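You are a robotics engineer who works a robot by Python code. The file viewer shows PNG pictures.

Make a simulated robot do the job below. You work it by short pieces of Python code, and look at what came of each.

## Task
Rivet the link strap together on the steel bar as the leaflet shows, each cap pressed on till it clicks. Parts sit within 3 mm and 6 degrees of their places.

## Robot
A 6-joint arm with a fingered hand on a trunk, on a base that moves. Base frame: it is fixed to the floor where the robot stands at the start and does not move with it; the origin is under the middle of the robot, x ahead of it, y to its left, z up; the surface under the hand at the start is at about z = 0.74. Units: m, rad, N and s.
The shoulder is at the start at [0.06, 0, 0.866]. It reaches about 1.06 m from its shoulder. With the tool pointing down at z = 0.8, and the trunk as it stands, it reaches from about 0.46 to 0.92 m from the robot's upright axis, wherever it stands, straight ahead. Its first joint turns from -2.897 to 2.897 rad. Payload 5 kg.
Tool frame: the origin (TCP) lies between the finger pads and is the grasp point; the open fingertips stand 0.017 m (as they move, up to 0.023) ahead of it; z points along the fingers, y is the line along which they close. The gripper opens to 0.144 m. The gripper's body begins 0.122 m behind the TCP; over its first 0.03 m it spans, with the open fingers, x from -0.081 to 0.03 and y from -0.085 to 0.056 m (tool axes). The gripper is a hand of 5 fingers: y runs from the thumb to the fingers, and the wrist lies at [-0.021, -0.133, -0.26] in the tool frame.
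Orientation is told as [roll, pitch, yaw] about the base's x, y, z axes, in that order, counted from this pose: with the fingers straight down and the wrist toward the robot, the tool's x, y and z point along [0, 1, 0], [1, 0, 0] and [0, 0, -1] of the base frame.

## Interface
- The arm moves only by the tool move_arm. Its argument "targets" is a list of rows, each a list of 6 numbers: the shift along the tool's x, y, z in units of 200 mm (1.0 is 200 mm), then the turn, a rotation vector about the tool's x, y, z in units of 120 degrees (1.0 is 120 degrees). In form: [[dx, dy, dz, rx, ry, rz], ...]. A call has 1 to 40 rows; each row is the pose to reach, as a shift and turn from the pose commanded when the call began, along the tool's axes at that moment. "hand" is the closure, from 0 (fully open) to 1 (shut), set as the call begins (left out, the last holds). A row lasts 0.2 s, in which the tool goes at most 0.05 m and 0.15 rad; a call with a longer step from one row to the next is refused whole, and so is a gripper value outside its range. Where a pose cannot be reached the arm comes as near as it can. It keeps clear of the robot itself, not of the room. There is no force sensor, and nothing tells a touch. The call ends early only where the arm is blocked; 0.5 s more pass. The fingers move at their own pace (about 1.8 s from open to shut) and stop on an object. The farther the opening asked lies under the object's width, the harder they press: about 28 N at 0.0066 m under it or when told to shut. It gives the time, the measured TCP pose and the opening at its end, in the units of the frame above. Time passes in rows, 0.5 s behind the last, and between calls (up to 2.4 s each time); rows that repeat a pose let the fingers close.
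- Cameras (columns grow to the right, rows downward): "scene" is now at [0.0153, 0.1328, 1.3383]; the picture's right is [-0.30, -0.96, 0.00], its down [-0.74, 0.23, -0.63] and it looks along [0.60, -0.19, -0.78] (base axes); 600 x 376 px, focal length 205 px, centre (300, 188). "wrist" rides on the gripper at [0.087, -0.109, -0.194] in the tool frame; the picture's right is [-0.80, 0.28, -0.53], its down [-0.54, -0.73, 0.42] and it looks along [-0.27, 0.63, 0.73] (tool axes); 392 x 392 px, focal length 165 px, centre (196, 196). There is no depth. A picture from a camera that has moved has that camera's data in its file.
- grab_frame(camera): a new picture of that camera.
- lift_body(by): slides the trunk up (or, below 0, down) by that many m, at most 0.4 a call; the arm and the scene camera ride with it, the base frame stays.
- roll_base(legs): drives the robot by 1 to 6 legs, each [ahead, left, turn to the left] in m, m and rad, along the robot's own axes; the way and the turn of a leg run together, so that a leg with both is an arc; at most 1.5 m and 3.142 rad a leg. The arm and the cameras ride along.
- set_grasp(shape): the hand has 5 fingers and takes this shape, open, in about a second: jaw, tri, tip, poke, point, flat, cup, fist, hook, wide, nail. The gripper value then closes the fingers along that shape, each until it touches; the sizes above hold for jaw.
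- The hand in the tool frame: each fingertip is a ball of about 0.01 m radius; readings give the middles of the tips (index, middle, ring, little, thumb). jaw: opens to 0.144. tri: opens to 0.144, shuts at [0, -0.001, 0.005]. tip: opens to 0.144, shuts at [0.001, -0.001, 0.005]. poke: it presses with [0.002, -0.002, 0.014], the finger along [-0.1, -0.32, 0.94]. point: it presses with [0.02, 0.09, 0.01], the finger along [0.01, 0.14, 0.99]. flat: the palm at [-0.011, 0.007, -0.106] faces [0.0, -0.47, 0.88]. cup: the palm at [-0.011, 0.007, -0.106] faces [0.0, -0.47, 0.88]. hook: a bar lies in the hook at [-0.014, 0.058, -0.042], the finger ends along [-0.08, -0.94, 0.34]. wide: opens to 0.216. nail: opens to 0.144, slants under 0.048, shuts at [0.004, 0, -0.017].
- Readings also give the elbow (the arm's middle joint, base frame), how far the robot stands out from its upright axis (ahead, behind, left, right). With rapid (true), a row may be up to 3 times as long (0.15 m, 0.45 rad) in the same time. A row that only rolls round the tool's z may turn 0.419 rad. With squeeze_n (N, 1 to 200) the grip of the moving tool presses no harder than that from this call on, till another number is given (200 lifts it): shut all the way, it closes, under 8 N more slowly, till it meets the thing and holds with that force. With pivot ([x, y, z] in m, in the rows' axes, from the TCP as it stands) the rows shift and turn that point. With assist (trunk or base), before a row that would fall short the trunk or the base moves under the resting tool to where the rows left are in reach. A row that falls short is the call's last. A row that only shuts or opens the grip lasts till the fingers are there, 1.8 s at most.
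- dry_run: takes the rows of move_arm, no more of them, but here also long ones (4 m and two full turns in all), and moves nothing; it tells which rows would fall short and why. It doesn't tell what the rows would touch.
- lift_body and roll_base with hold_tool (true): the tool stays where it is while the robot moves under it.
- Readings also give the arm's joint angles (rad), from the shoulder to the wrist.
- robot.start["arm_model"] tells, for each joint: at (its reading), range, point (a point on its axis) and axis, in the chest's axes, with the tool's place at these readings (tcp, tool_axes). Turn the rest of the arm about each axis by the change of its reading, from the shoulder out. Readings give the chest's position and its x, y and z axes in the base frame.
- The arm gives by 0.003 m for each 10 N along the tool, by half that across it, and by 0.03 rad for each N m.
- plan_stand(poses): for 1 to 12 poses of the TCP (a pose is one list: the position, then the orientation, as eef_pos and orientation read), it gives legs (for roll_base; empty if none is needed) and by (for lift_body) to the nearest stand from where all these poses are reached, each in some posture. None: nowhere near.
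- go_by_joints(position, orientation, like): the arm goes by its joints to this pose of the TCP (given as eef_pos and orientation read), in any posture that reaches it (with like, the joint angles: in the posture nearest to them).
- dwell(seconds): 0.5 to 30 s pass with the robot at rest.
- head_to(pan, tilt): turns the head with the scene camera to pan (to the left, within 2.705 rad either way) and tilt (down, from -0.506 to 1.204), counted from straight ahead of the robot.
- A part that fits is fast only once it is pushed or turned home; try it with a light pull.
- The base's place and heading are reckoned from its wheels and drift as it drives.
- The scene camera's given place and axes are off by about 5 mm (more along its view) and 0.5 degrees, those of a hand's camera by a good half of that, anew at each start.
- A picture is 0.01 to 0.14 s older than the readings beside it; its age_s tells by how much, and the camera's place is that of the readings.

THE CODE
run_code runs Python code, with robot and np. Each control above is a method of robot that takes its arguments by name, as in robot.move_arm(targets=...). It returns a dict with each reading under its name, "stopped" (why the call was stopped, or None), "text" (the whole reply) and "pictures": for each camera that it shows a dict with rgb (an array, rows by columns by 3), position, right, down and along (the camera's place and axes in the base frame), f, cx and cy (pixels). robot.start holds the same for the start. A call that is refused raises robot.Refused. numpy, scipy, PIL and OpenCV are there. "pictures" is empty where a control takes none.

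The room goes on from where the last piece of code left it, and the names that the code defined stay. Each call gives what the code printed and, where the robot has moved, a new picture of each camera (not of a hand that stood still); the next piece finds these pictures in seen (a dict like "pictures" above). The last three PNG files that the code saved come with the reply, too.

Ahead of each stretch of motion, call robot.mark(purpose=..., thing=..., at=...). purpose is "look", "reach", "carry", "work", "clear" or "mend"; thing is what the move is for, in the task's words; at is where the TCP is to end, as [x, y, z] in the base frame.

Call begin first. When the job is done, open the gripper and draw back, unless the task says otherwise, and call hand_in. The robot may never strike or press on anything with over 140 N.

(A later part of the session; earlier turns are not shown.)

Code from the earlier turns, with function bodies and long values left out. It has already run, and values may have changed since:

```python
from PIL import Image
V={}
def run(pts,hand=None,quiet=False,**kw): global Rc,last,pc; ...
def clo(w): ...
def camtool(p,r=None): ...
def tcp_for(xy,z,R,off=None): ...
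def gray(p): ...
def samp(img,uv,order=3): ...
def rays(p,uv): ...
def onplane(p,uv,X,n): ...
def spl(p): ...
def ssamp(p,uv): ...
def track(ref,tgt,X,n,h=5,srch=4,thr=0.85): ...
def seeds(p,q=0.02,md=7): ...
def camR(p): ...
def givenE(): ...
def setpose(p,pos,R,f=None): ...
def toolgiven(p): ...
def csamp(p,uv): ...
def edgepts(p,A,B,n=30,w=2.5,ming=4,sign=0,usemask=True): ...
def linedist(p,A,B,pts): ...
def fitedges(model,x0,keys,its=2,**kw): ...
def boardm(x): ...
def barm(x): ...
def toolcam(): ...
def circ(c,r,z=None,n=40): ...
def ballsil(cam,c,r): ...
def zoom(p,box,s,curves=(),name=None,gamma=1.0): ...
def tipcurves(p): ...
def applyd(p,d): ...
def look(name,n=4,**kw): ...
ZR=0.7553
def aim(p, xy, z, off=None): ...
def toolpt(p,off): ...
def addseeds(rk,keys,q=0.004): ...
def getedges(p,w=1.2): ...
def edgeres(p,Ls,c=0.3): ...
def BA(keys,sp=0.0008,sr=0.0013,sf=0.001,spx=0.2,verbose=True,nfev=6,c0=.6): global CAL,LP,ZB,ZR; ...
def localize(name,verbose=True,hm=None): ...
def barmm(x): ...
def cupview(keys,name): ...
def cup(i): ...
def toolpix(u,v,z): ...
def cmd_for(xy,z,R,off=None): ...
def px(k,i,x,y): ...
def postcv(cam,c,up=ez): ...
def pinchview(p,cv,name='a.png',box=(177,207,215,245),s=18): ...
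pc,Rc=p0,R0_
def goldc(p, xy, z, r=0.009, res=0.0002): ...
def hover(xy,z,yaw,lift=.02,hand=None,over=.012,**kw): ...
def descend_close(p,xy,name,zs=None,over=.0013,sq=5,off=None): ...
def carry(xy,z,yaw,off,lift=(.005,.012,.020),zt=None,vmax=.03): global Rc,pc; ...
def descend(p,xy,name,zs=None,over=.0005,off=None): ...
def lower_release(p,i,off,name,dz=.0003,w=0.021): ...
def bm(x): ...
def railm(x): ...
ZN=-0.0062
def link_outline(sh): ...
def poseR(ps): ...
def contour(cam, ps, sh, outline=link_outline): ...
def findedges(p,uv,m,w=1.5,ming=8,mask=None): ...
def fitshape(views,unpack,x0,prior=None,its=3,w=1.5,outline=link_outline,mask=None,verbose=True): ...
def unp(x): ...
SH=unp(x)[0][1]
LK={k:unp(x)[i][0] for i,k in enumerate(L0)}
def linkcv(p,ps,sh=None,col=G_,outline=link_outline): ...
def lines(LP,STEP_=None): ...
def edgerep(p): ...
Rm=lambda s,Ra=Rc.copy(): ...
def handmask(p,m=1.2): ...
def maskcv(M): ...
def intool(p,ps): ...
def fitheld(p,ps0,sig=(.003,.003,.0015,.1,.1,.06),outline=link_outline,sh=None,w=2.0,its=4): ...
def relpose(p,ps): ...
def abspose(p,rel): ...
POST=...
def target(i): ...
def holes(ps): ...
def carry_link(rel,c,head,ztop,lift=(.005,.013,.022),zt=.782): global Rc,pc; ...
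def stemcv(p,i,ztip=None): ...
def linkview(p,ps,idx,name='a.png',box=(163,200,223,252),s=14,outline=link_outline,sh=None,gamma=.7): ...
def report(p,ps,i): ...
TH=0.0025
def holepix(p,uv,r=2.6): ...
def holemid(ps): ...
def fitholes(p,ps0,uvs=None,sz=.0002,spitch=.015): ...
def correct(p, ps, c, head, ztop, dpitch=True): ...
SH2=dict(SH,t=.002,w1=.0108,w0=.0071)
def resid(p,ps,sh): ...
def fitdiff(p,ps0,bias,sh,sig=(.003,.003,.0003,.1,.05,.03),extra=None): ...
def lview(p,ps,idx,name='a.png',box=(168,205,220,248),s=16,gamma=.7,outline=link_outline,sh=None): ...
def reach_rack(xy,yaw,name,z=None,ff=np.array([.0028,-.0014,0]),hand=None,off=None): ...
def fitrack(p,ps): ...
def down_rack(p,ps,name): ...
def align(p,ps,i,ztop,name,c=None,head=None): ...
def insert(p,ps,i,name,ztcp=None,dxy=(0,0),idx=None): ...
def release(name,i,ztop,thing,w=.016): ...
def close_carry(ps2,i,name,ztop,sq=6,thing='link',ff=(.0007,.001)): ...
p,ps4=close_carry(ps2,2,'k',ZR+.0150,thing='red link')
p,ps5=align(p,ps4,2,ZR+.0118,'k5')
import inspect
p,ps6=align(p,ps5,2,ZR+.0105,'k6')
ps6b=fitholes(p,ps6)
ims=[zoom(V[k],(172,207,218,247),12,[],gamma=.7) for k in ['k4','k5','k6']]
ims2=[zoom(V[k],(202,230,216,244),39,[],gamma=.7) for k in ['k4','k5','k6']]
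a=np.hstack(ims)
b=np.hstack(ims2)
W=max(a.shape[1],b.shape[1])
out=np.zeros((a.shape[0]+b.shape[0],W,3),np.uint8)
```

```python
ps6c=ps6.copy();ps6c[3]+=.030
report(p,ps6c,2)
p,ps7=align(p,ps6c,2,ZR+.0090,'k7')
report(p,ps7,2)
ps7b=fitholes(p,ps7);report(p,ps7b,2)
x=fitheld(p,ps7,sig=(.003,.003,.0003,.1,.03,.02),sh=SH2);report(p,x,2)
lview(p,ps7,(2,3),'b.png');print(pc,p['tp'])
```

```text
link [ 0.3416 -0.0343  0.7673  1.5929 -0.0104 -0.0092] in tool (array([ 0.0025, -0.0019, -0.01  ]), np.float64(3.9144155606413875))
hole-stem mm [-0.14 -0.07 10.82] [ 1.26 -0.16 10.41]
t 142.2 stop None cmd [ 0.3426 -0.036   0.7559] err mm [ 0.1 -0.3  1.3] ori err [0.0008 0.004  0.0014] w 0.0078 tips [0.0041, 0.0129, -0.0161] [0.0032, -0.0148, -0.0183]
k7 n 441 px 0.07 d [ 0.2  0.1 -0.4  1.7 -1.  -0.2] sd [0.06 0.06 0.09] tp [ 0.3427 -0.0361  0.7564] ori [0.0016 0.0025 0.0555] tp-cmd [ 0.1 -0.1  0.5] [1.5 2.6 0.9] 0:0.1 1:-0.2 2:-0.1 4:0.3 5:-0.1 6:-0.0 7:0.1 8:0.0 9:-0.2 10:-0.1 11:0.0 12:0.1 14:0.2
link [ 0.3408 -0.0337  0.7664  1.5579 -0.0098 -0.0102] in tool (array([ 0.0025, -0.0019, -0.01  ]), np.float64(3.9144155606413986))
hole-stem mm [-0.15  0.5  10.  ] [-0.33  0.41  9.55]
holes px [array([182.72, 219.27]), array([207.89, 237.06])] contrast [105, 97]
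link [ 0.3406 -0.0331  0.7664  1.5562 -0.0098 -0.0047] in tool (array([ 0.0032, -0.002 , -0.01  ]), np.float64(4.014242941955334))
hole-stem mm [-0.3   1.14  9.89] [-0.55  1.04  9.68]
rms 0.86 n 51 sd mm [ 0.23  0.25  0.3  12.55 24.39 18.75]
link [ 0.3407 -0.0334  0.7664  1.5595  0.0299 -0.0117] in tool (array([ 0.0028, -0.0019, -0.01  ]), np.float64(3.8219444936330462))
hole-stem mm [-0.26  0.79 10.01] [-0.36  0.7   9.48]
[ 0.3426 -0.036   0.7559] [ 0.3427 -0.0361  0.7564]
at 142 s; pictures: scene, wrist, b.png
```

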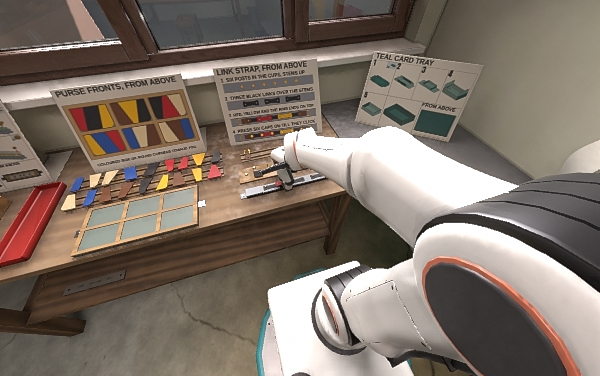

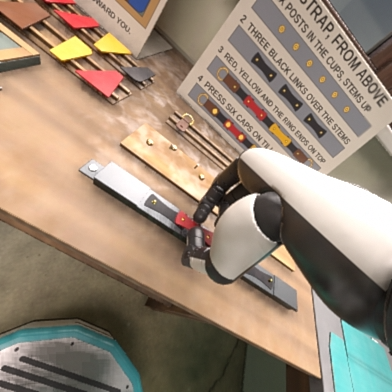

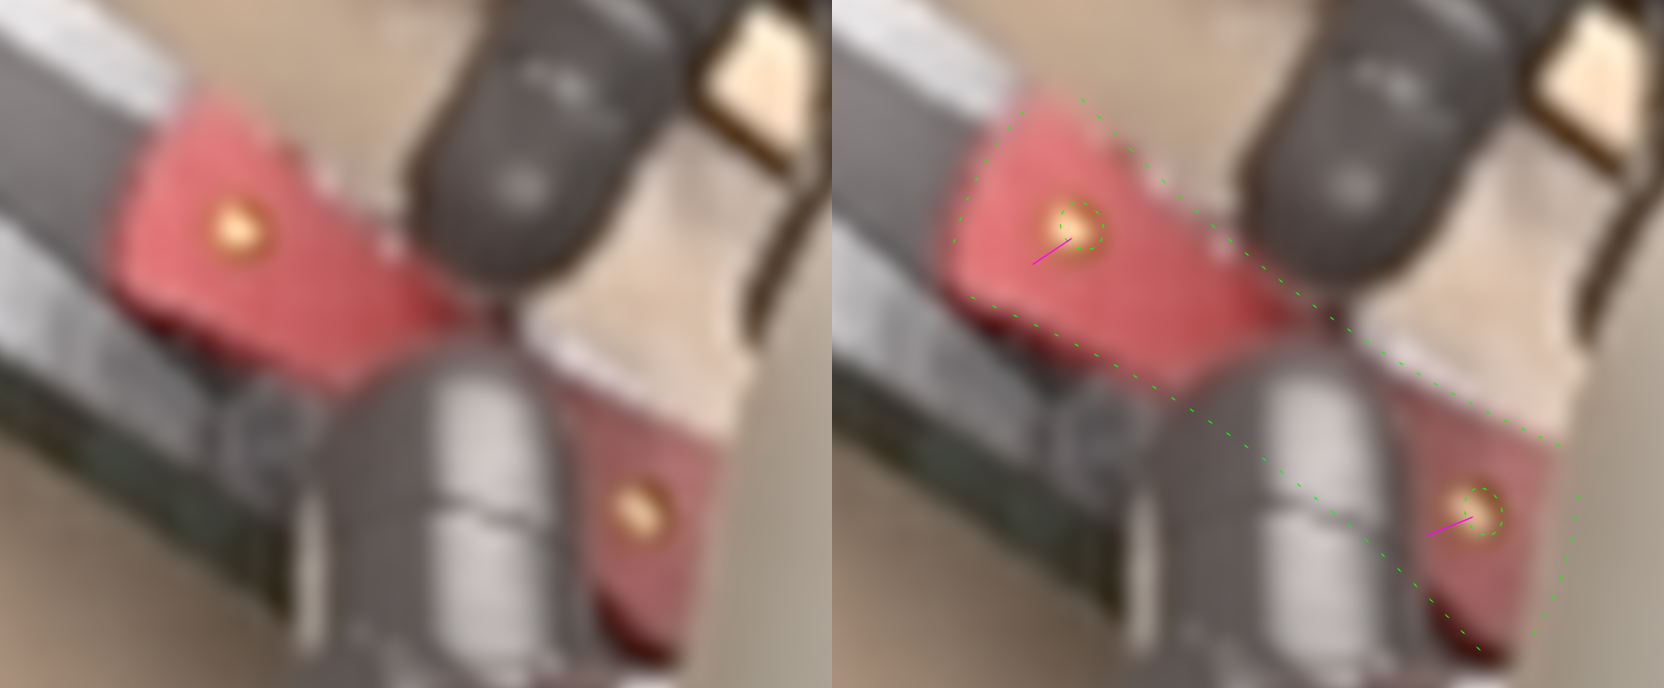

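```python
p,ps8=insert(p,ps7,2,'k8',ztcp=ZR+ZN+.0012,dxy=(.0002,-.0003))
report(p,ps8,2);lview(p,ps8,(2,3),'b.png')
```

```text
t 143.5 stop None cmd [ 0.3428 -0.0363  0.7511] err mm [-1.3 -1.6  0.9] ori err [0.0008 0.004  0.0034] w 0.0083 tips [0.0041, 0.0129, -0.0161] [0.003, -0.016, -0.0183]
k8 n 443 px 0.06 d [-0.1  0.7 -0.8  1.2  0.5 -0.1] sd [0.06 0.06 0.09] tp [ 0.3424 -0.0367  0.7511] ori [0.0007 0.0032 0.0564] tp-cmd [-0.4 -0.4 -0. ] [0.5 3.2 1.9] 0:0.1 1:-0.2 2:0.0 4:0.3 5:-0.1 6:-0.0 7:-0.0 8:-0.0 9:-0.3 10:-0.1 11:0.0 12:0.1 14:0.2
link [ 0.3404 -0.0343  0.7612  1.5589 -0.0092 -0.0092] in tool (array([ 0.0025, -0.0019, -0.01  ]), np.float64(3.914415560641429))
hole-stem mm [-0.49 -0.08  4.71] [-0.62 -0.18  4.29]
at 144 s; pictures: scene, wrist, b.png
```

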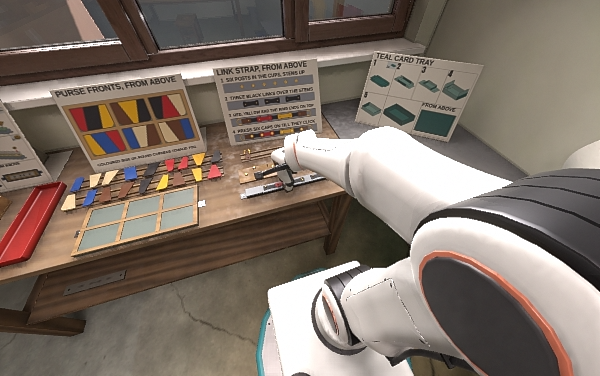

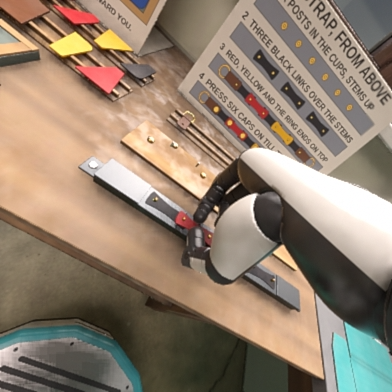

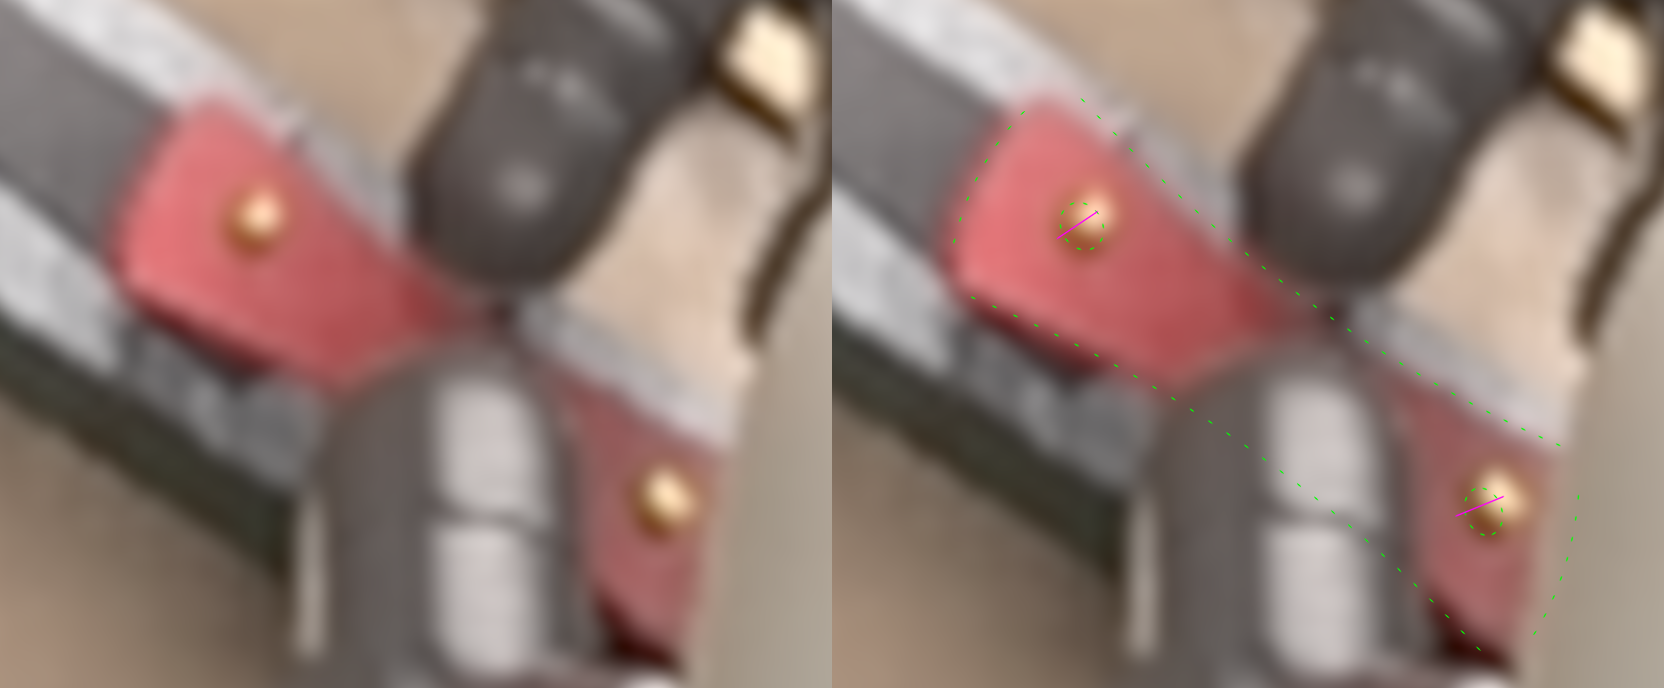

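```python
p=release('k9',2,ZR+2*TH,'red link')
ps=LK['y'];print(ps)
robot.mark(purpose='reach',thing='yellow link',at=[float(ps[0]),float(ps[1]),0.745])
p=reach_rack(ps[:2],ps[3]-np.pi/2,'m1',ff=np.array([.002,0,0]))
ps1=fitrack(p,np.r_[ps[:4],0,0]);print(ps1,intool(p,ps1));lview(p,ps1,(),sh=SH,box=(150,195,225,260),s=11);
```

```text
t 145.1 stop None cmd [ 0.3428 -0.0363  0.7511] err mm [-1.4 -1.7  0.9] ori err [0.0008 0.004  0.0034] w 0.0159 tips [0.0039, 0.0176, -0.016] [0.0042, -0.02, -0.0177]
[ 0.5437 -0.1395  0.7545 -0.0825]
t 148.9 stop None cmd [ 0.5416 -0.1402  0.7566] err mm [-0.  -1.  -0.8] ori err [0.0012 0.0019 0.0033] w 0.0161 tips [0.0039, 0.0176, -0.016] [0.0042, -0.02, -0.0177]
m1 n 133 px 0.19 d [-0.1  0.  -1.6 -1.5  1.3 -0.9] sd [0.03 0.05 0.04] tp [ 0.54   -0.1403  0.7546] ori [-0.0051 -0.     -1.6505] tp-cmd [-1.6 -0.2 -2. ] [0.4 5.1 2.8] 0:-0.0 1:0.1 4:-0.0 5:-0.0 12:0.0 13:-0.1 14:-0.2 15:0.1
rms 0.44 n 67 sd mm [0.15 0.08 4.5 ]
[ 0.5437 -0.1396  0.7545 -0.0731  0.      0.    ] (array([ 0.0036, -0.0011,  0.0001]), np.float64(-0.37760737741304656))
at 149 s; pictures: scene, wrist, c.png, a.png
```

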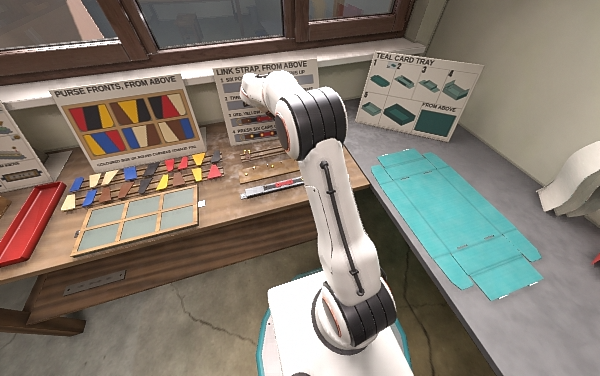

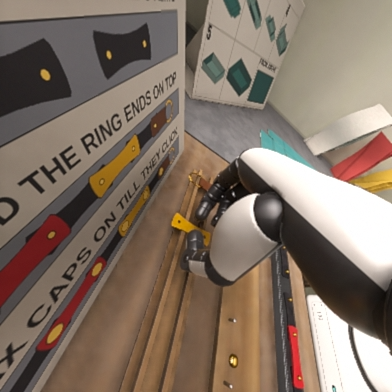

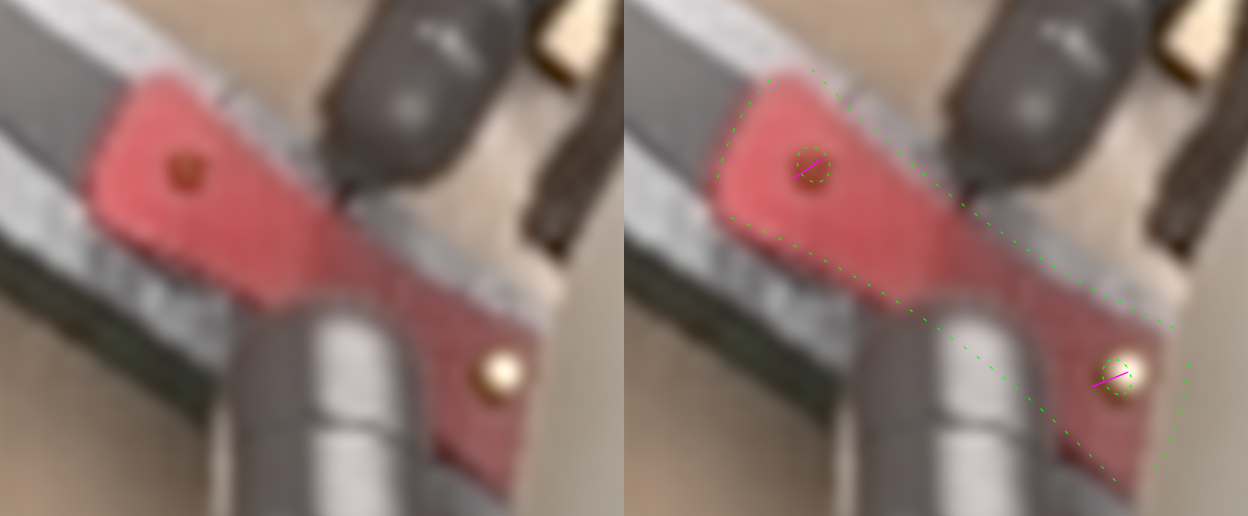

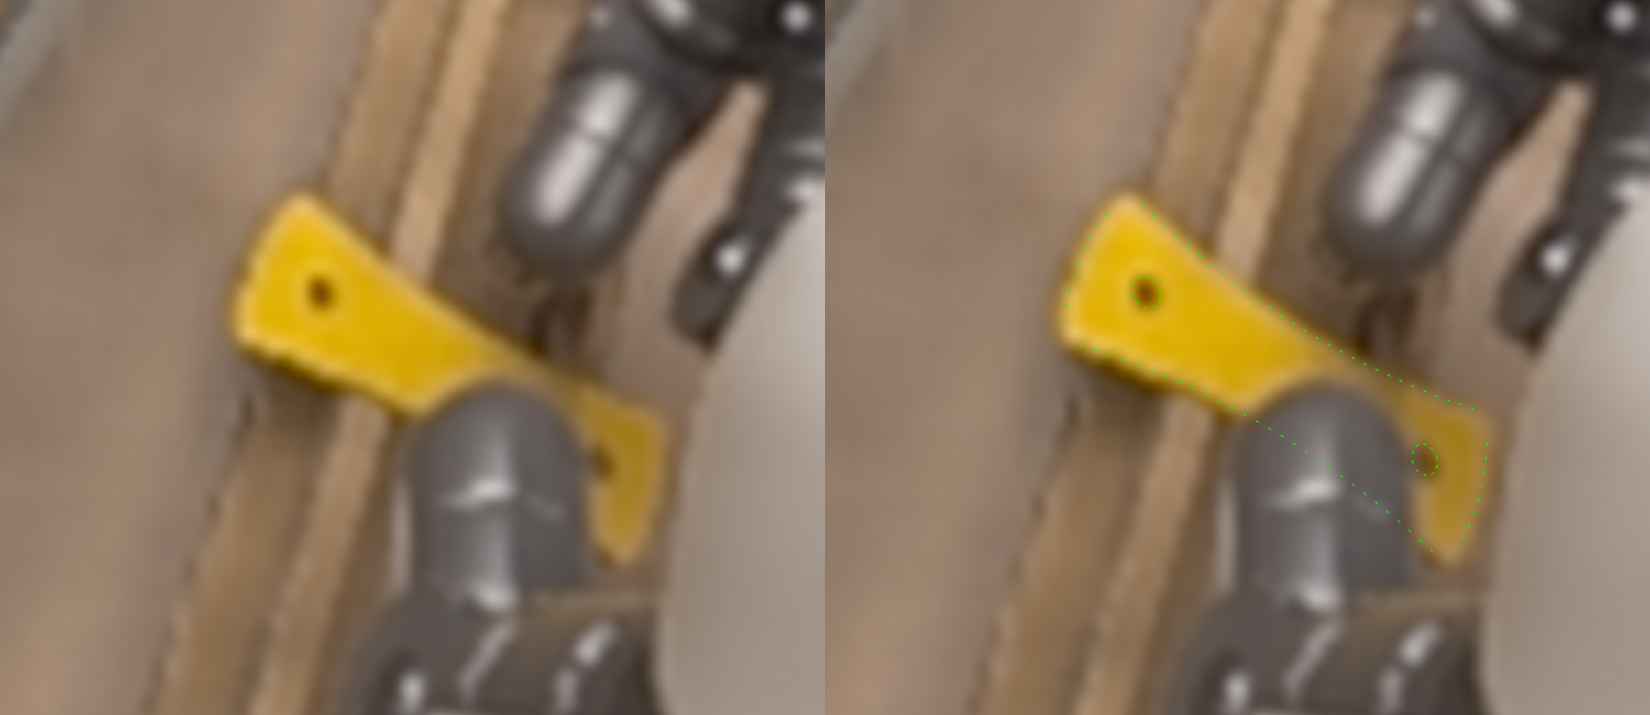

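```python
q=V['m1']
im=np.hstack([zoom(q,(275,310,315,392),12,[],gamma=.8),zoom(q,(275,310,315,392),12,sum([stemcv(q,i) for i in (2,3,4)],[]),gamma=.8)])
Image.fromarray(im).save('a.png')
Image.fromarray(np.hstack([zoom(V[k],(140,185,220,250),10,[],gamma=.7) for k in ['k8','k9']])).save('b.png')
```

```text
at 149 s; pictures: a.png, b.png
```

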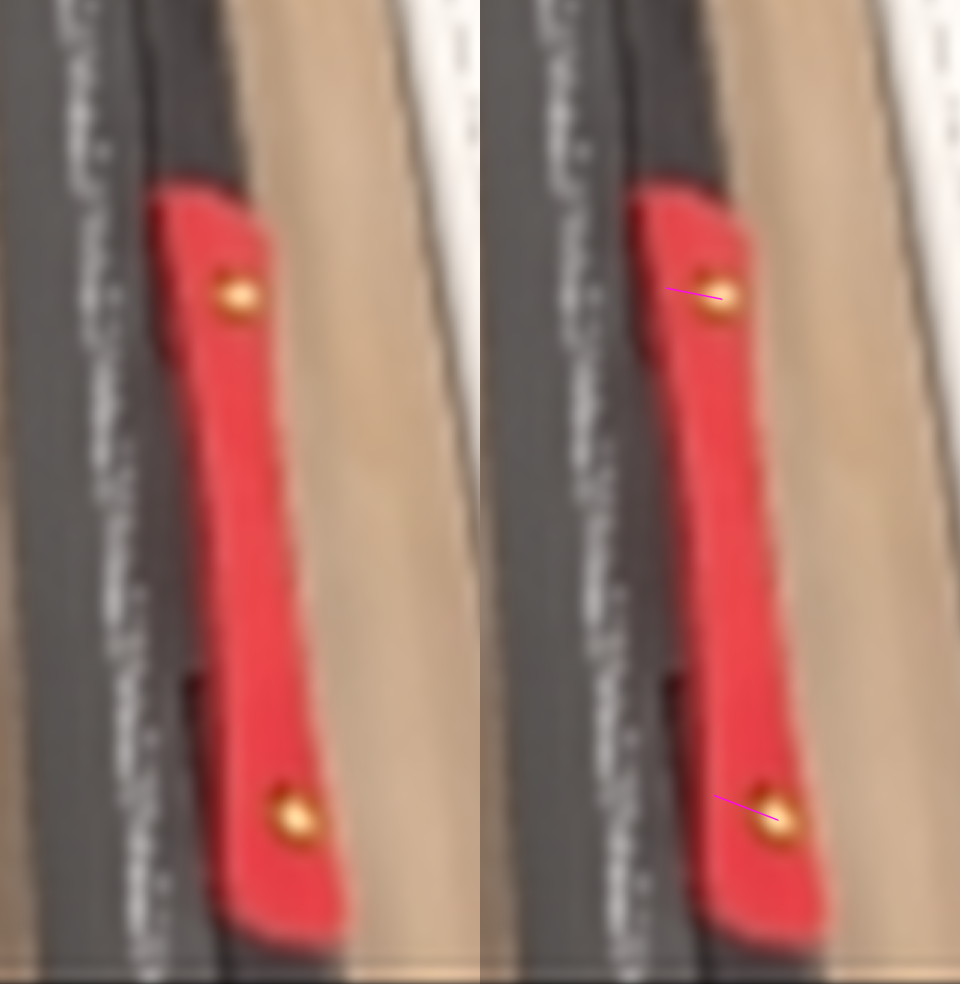

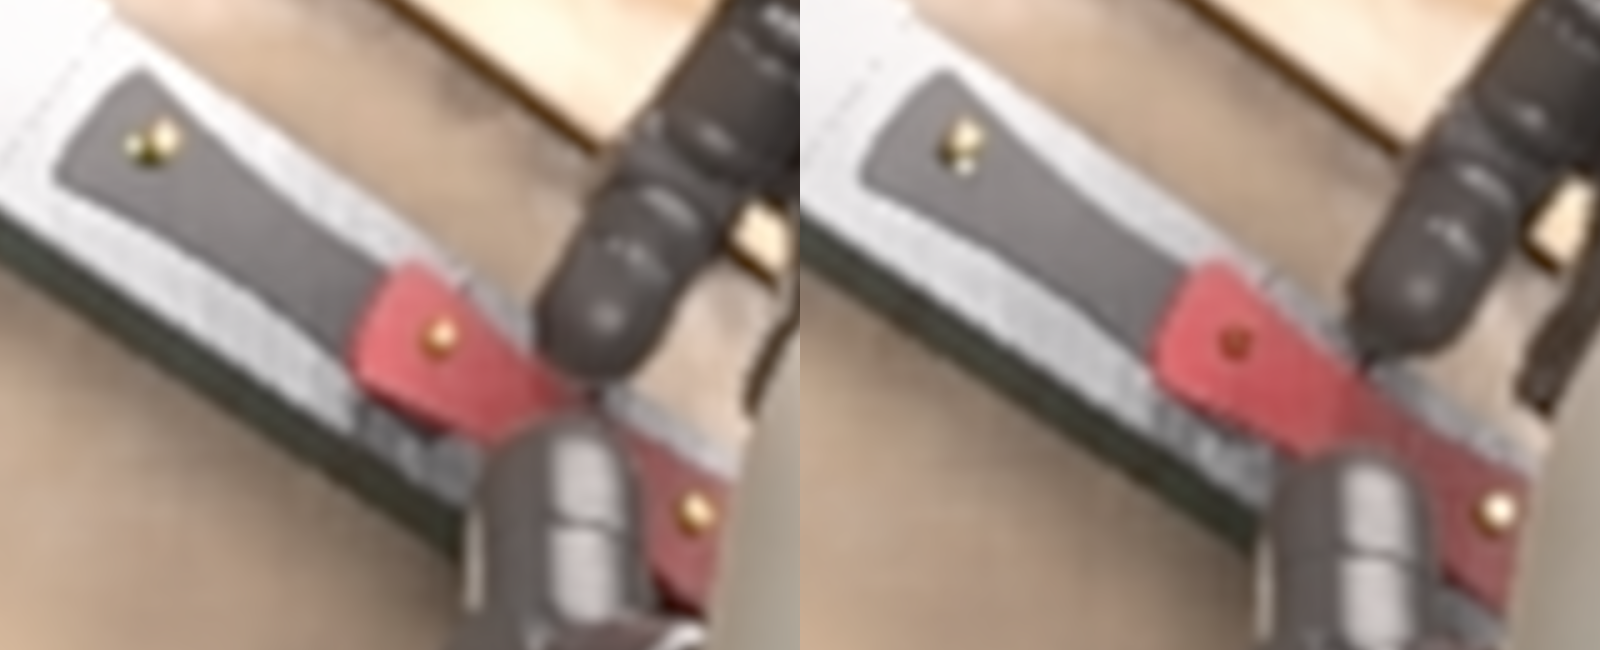

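```python
p,ps2=down_rack(V['m1'],ps1,'m2')
```

```text
rms 0.45 n 67 sd mm [0.15 0.08 4.52]
moved mm [ 0.0149 -0.0004  0.     -0.3296]
t 150.4 stop None cmd [ 0.5412 -0.1401  0.7467] err mm [0.3 0.7 0. ] ori err [-0.0008  0.0021  0.0053] w 0.0161 tips [0.0039, 0.0176, -0.016] [0.0042, -0.02, -0.0177]
m2 n 137 px 0.20 d [-0.3 -0.1 -0.2 -1.6  2.2  0.6] sd [0.03 0.05 0.04] tp [ 0.5395 -0.1396  0.7457] ori [-0.0048 -0.0002 -1.6495] tp-cmd [-1.7  0.5 -1. ] [0.2 4.8 3.8] 0:-0.0 1:-0.0 4:-0.1 5:0.0 12:0.0 13:-0.0 14:-0.2 15:0.1
rms 0.56 n 69 sd mm [0.13 0.09 5.07]
[ 0.5438 -0.1395  0.7545 -0.0741  0.      0.    ] (array([ 0.0042, -0.0005, -0.0088]), np.float64(-0.2654856667915838))
at 150 s; pictures: scene, wrist, a.png
```

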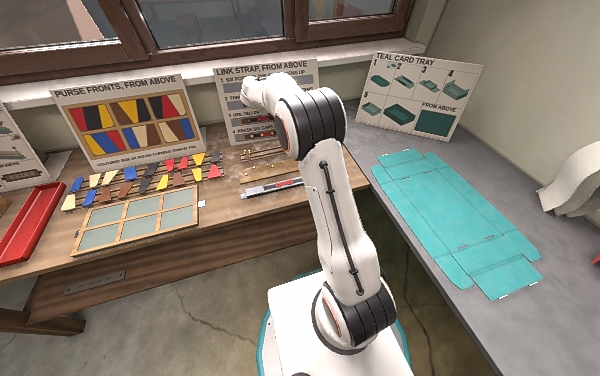

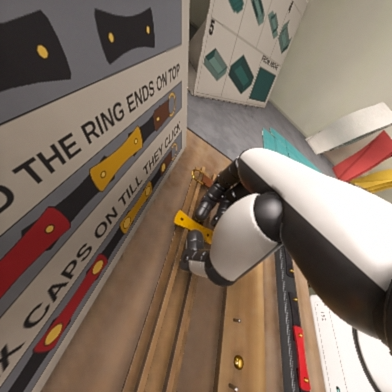

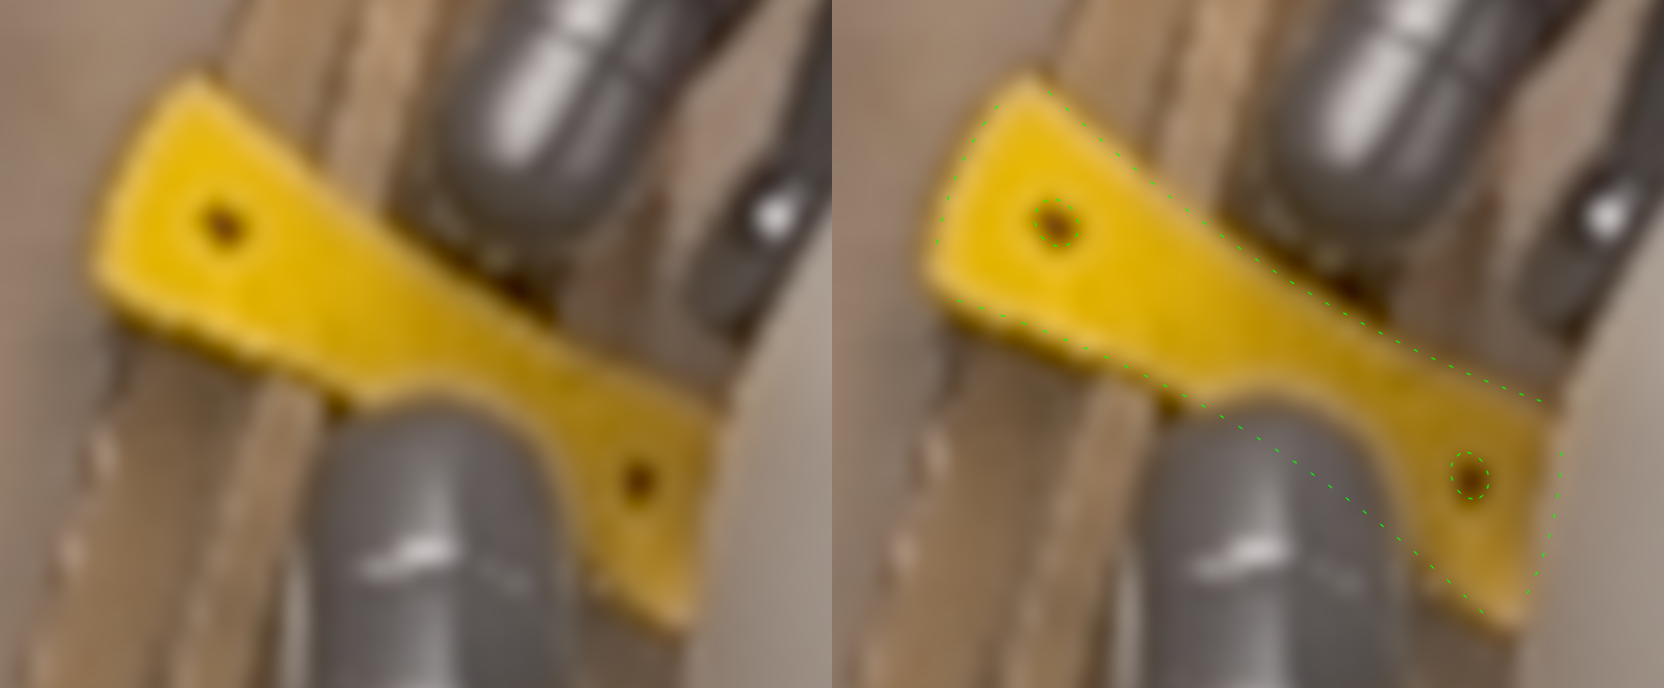

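```python
p,ps4=close_carry(ps2,4,'m',ZR+.0155,thing='yellow link')
```

```text
t 151.9 stop None cmd [ 0.5412 -0.1401  0.7467] err mm [0.4 0.7 0.2] ori err [-0.0008  0.0021  0.0053] w 0.0067 tips [0.0047, 0.0145, -0.0152] [0.0034, -0.0161, -0.0171]
rms 0.49 n 64 sd mm [ 0.21  0.19  0.3   9.67 17.28 15.85]
[ 0.5439 -0.1384  0.7545 -0.0868 -0.0341  0.0075] (array([ 0.0042, -0.0015, -0.0087]), np.float64(0.4557519310330029))
t 156.9 stop None cmd [ 0.3433 -0.127   0.7635] err mm [-1.2 -1.   0.6] ori err [ 0.     -0.002  -0.0001] w 0.0067 tips [0.0047, 0.0145, -0.0152] [0.0034, -0.0161, -0.0171]
m4 n 432 px 0.07 d [-0.1 -0.5 -1.3  1.2 -0.6  2.7] sd [0.06 0.11 0.14] tp [ 0.3435 -0.1291  0.7636] ori [ 0.0007 -0.0018  0.0202] tp-cmd [ 0.2 -2.   0.2] [ 0.8 -1.8  1.1] 0:0.1 1:-0.1 2:0.2 4:0.3 5:-0.1 6:-0.3 8:-0.0 9:-0.1 12:0.1 13:-0.1 14:0.2 15:1.1
holes px [array([181.68, 220.03]), array([206.45, 235.62])] contrast [160, 45]
link [ 0.3417 -0.125   0.7722  1.616  -0.0359 -0.0626] in tool (array([ 0.0042, -0.0017, -0.0086]), np.float64(-1.4275089968491403))
hole-stem mm [-0.14 -1.12 16.96] [ 1.39 -1.09 14.14]
at 157 s; pictures: scene, wrist, a.png, b.png
```

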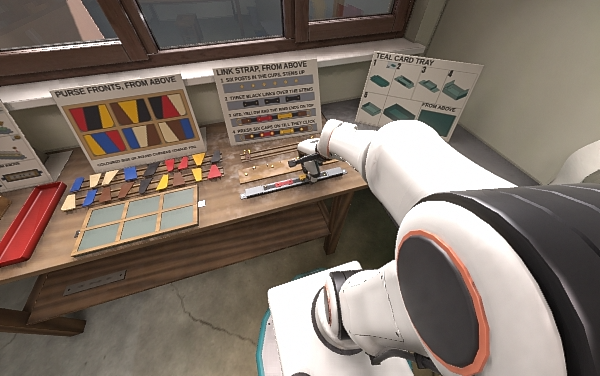

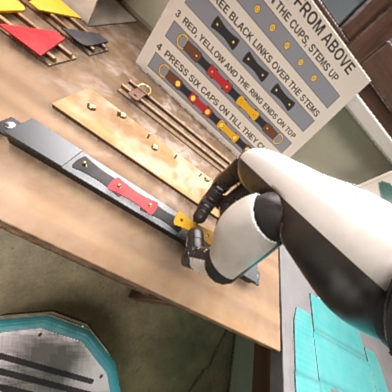

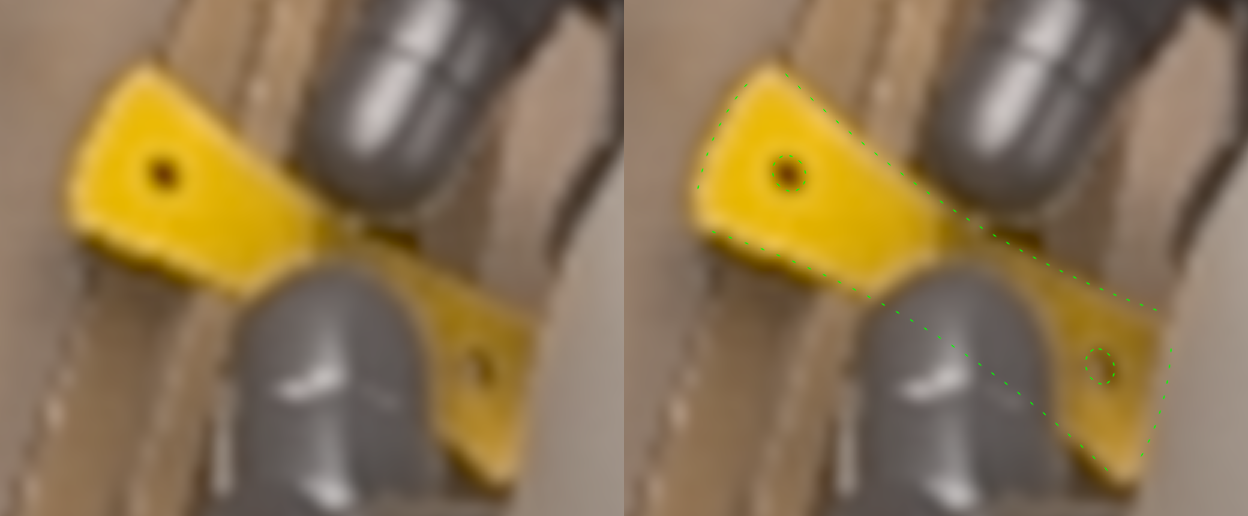

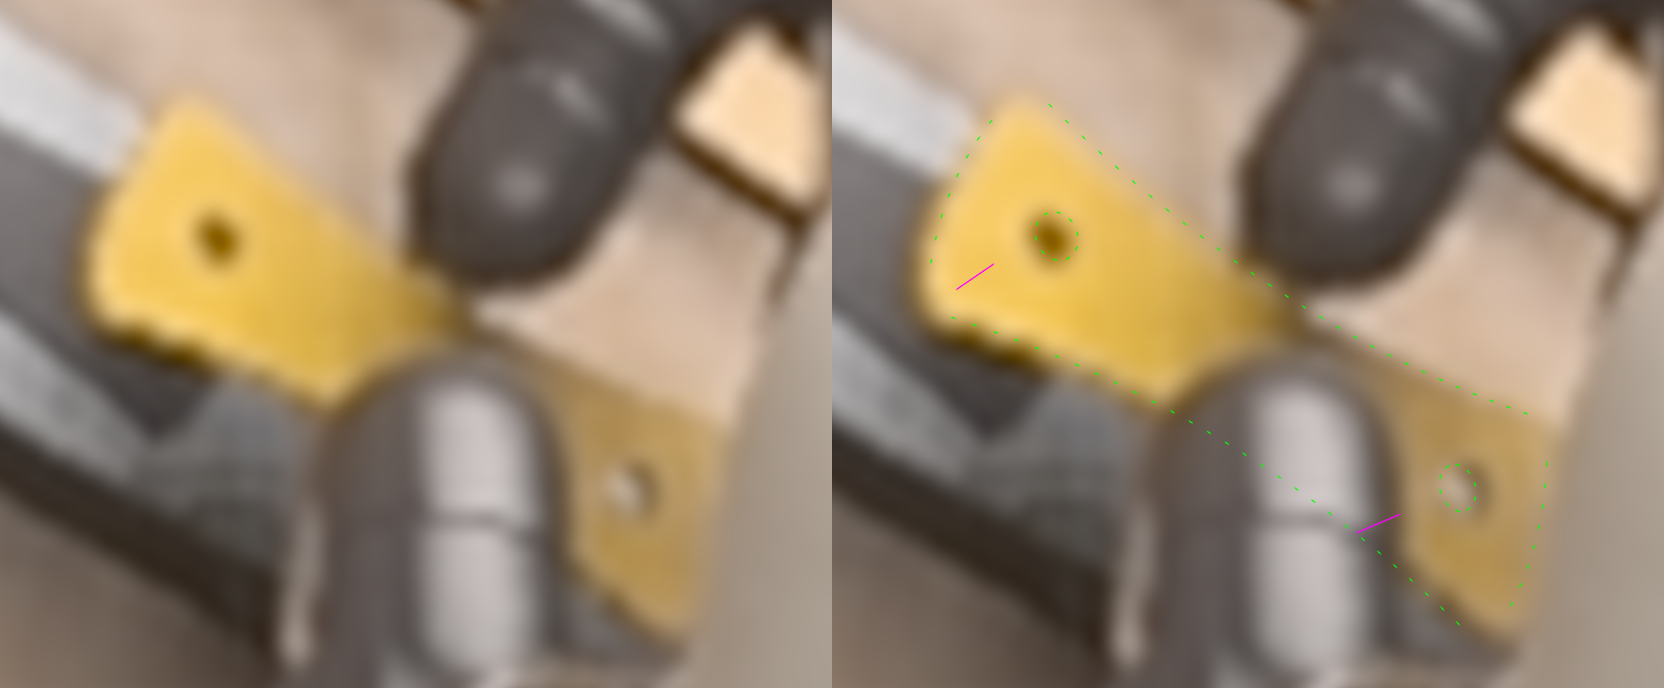

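```python
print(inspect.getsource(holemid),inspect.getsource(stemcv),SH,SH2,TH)
ps0=ps4.copy();ps0[5]=0
for sh in (SH,SH2):
    x=fitheld(p,ps0,sig=(.003,.003,.0003,.1,.03,.02),sh=sh);report(p,x,4)
xb=fitholes(p,ps0,uvs=[np.array([181.68,220.03]),np.array([206.95,235.55])]);report(p,xb,4)
x=fitheld(p,ps0,sig=(.003,.003,.0003,.1,.03,.02),sh=SH)
lview(p,x,(4,5),'b.png',sh=SH);
```

```text
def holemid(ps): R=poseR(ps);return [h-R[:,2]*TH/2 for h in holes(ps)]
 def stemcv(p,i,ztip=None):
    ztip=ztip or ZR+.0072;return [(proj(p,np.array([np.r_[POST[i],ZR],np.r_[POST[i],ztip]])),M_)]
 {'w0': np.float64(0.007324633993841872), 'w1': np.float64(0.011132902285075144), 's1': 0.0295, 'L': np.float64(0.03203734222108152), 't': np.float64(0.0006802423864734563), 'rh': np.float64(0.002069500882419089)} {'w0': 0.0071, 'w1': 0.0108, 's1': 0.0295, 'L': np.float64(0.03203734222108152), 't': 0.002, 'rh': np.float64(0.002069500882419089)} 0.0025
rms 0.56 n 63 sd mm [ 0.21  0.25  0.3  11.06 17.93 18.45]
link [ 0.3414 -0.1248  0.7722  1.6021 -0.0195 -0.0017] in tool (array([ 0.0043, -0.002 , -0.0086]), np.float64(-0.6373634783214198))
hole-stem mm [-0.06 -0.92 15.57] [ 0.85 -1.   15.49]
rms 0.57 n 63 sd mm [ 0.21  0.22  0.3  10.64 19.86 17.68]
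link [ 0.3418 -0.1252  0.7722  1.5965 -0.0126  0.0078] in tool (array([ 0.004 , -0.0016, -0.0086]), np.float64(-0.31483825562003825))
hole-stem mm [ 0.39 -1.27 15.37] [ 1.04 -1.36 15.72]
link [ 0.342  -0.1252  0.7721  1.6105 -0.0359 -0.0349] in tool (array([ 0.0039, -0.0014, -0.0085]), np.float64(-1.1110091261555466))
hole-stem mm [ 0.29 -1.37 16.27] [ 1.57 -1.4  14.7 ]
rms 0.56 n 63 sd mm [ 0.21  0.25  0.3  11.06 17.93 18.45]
at 157 s; pictures: b.png
```

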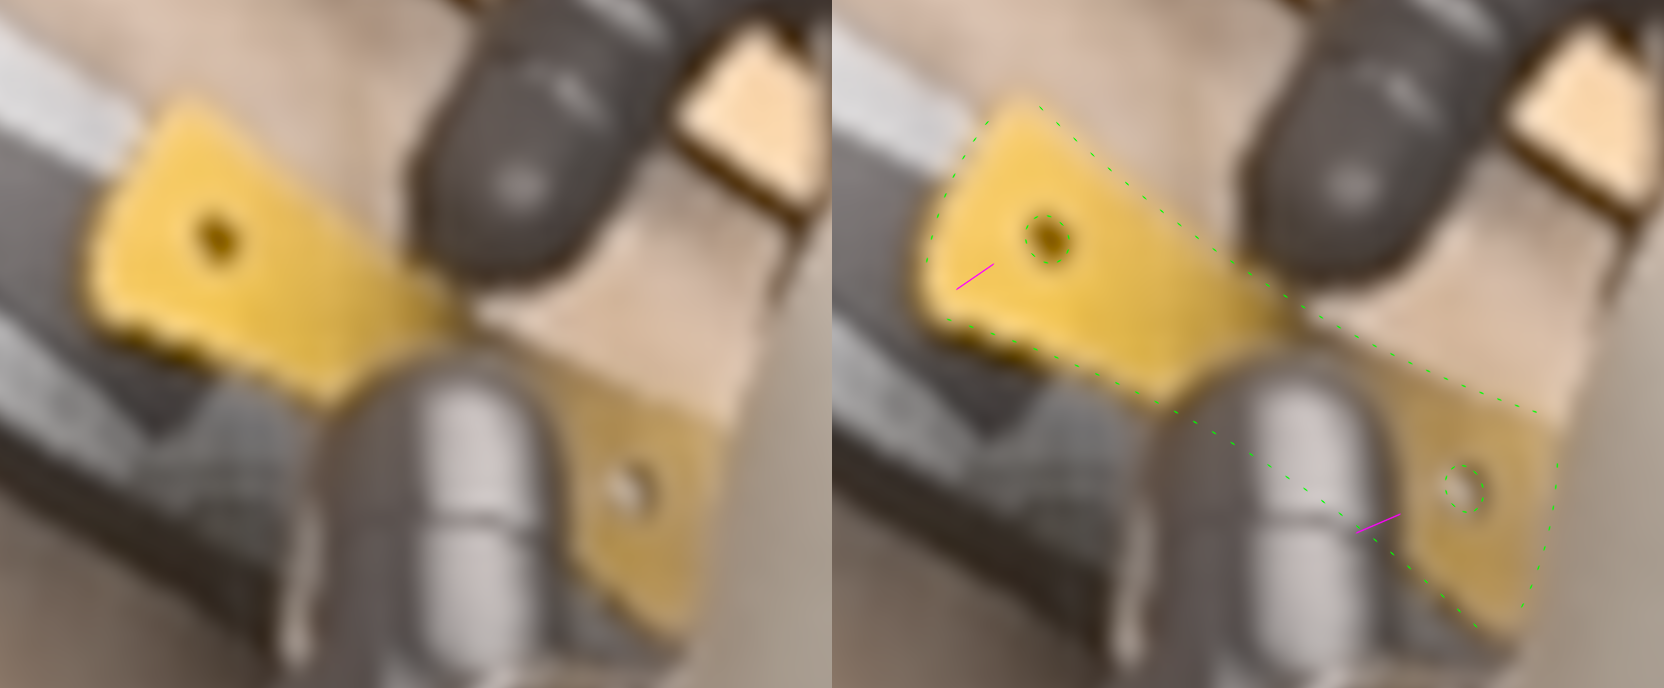

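```python
ps4=np.array([.3417,-.1251,.7722,1.600,-.015,0.])
p,ps5=align(p,ps4,4,ZR+.0118,'m5');report(p,ps5,4)
x=fitheld(p,ps5,sig=(.003,.003,.0003,.1,.03,.02),sh=SH2);report(p,x,4)
xb=fitholes(p,ps5);report(p,xb,4)
lview(p,ps5,(4,5),'b.png');print(pc,p['tp'])
```

```text
t 157.6 stop None cmd [ 0.3426 -0.1258  0.7597] err mm [0.4 1.  1. ] ori err [0.001 0.    0.001] w 0.0067 tips [0.0047, 0.0145, -0.0152] [0.0034, -0.0161, -0.0171]
m5 n 417 px 0.07 d [-0.7  0.2 -0.7  1.6 -1.4  1.3] sd [0.06 0.11 0.13] tp [ 0.3434 -0.1265  0.7595] ori [ 0.0012 -0.0005  0.0052] tp-cmd [ 0.8 -0.7 -0.2] [ 1.2 -0.5  4.2] 0:0.0 1:-0.1 2:0.1 4:0.3 5:-0.1 6:-0.2 8:-0.1 9:-0.2 12:0.1 13:0.7 14:0.2 15:1.1
link [ 0.3417 -0.1225  0.7681  1.585  -0.0138 -0.0005] in tool (array([ 0.004 , -0.0017, -0.0086]), np.float64(-0.5154696838707988))
hole-stem mm [ 0.55  1.41 11.49] [ 0.69  1.31 11.46]
rms 0.45 n 66 sd mm [ 0.2   0.2   0.29  9.14 18.88 14.95]
link [ 0.3417 -0.1226  0.7682  1.5841 -0.0217  0.0099] in tool (array([ 0.0039, -0.0017, -0.0087]), np.float64(-0.46336750685998485))
hole-stem mm [ 0.58  1.31 11.31] [ 0.68  1.21 11.76]
holes px [array([181.65, 220.06]), array([207.91, 235.47])] contrast [173, 99]
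link [ 0.3423 -0.1231  0.7682  1.5833 -0.0138  0.0194] in tool (array([ 0.0035, -0.001 , -0.0086]), np.float64(-0.41819597672585845))
hole-stem mm [ 1.25  0.83 11.08] [ 1.31  0.74 11.96]
[ 0.3426 -0.1258  0.7597] [ 0.3434 -0.1265  0.7595]
at 158 s; pictures: scene, wrist, b.png
```

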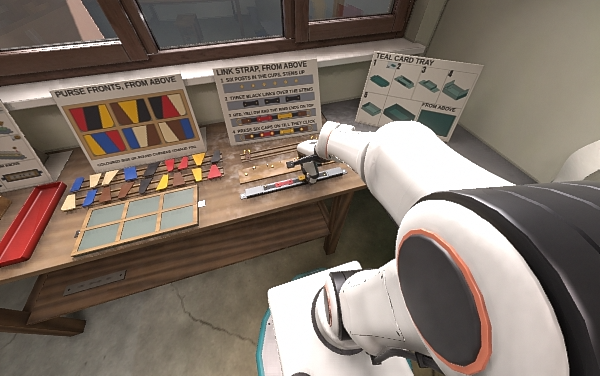

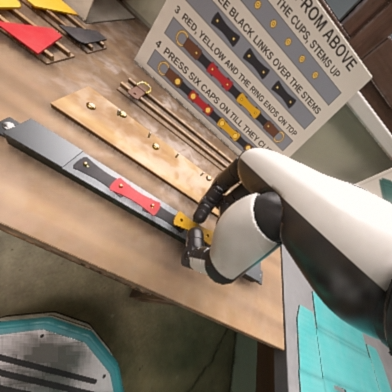

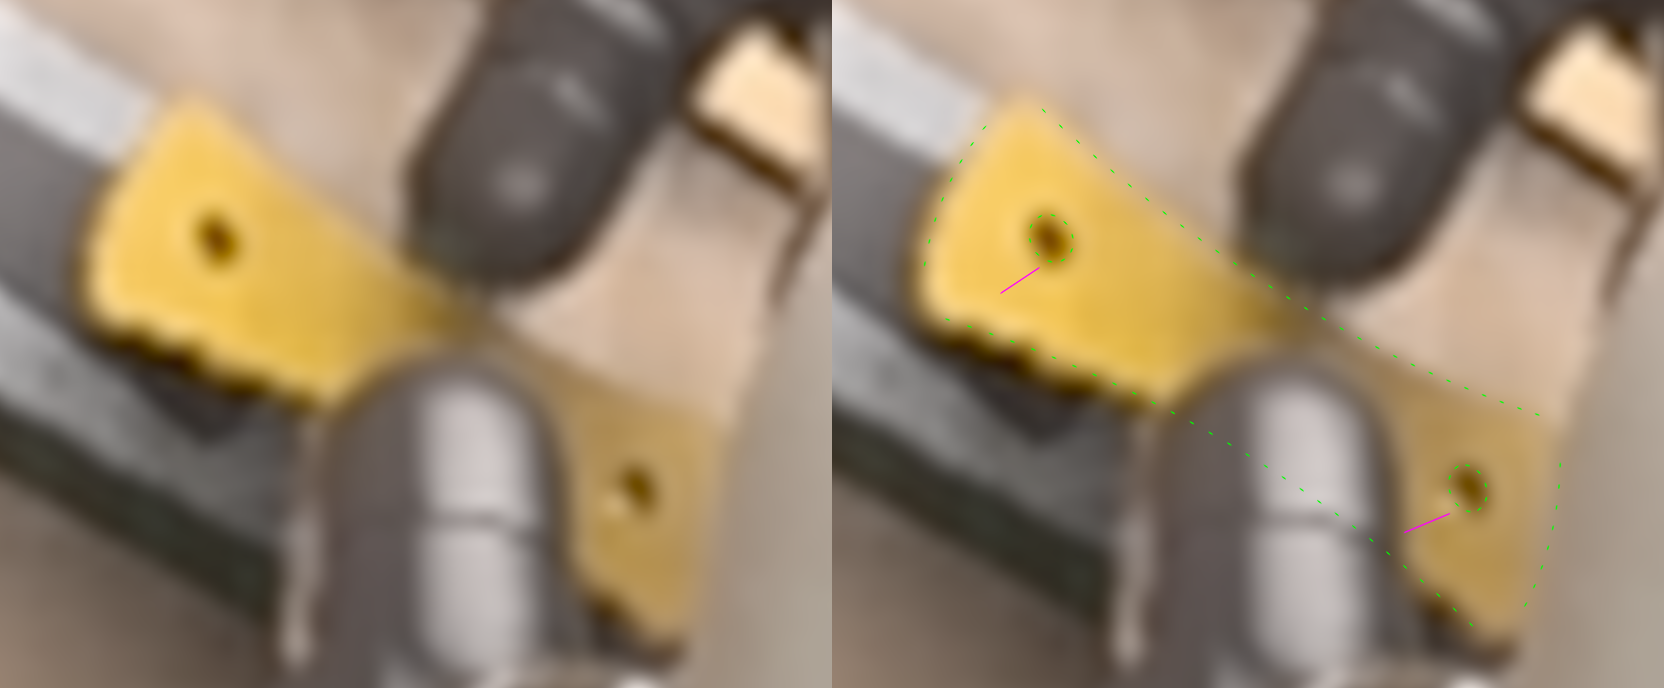

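```python
rel=relpose(p,ps5)
t=pc+[-.0005,-.0009,-.0018]
run([(np.r_[t[:2],pc[2]-.0005],Rc),(t,Rc)])
p=look('m6',n=6);ps6=abspose(p,rel);report(p,ps6,4)
x=fitheld(p,ps6,sig=(.003,.003,.0003,.1,.03,.02),sh=SH2);report(p,x,4)
lview(p,ps6,(4,5),'b.png');print(pc,p['tp'])
```

```text
t 158.5 stop None cmd [ 0.3421 -0.1267  0.7579] err mm [-0.7 -0.7 -0. ] ori err [ 0.001 -0.002  0.001] w 0.0067 tips [0.0047, 0.0145, -0.0152] [0.0034, -0.0161, -0.0171]
m6 n 409 px 0.07 d [ 1.   0.8 -1.6  1.9  2.3  1.1] sd [0.06 0.11 0.14] tp [ 0.3426 -0.1281  0.7578] ori [ 0.0013 -0.0015  0.0044] tp-cmd [ 0.6 -1.4 -0.1] [ 1.3 -1.5  3.4] 0:0.1 1:-0.1 2:0.1 4:0.3 5:-0.1 6:-0.2 8:-0.0 9:-0.1 12:0.1 13:0.2 14:0.1 15:0.9
link [ 0.3409 -0.1241  0.7664  1.5842 -0.0147 -0.0006] in tool (array([ 0.004 , -0.0017, -0.0086]), np.float64(-0.515469683870798))
hole-stem mm [-0.19 -0.18  9.71] [-0.08 -0.27  9.69]
rms 0.65 n 61 sd mm [ 0.2   0.2   0.3  10.28 19.71 16.89]
link [ 0.3408 -0.1244  0.7664  1.5747 -0.0182  0.0136] in tool (array([ 0.0038, -0.0018, -0.0086]), np.float64(0.02689230519764389))
hole-stem mm [-0.1  -0.46  9.44] [-0.42 -0.56 10.05]
[ 0.3421 -0.1267  0.7579] [ 0.3426 -0.1281  0.7578]
at 158 s; pictures: scene, wrist, b.png
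```

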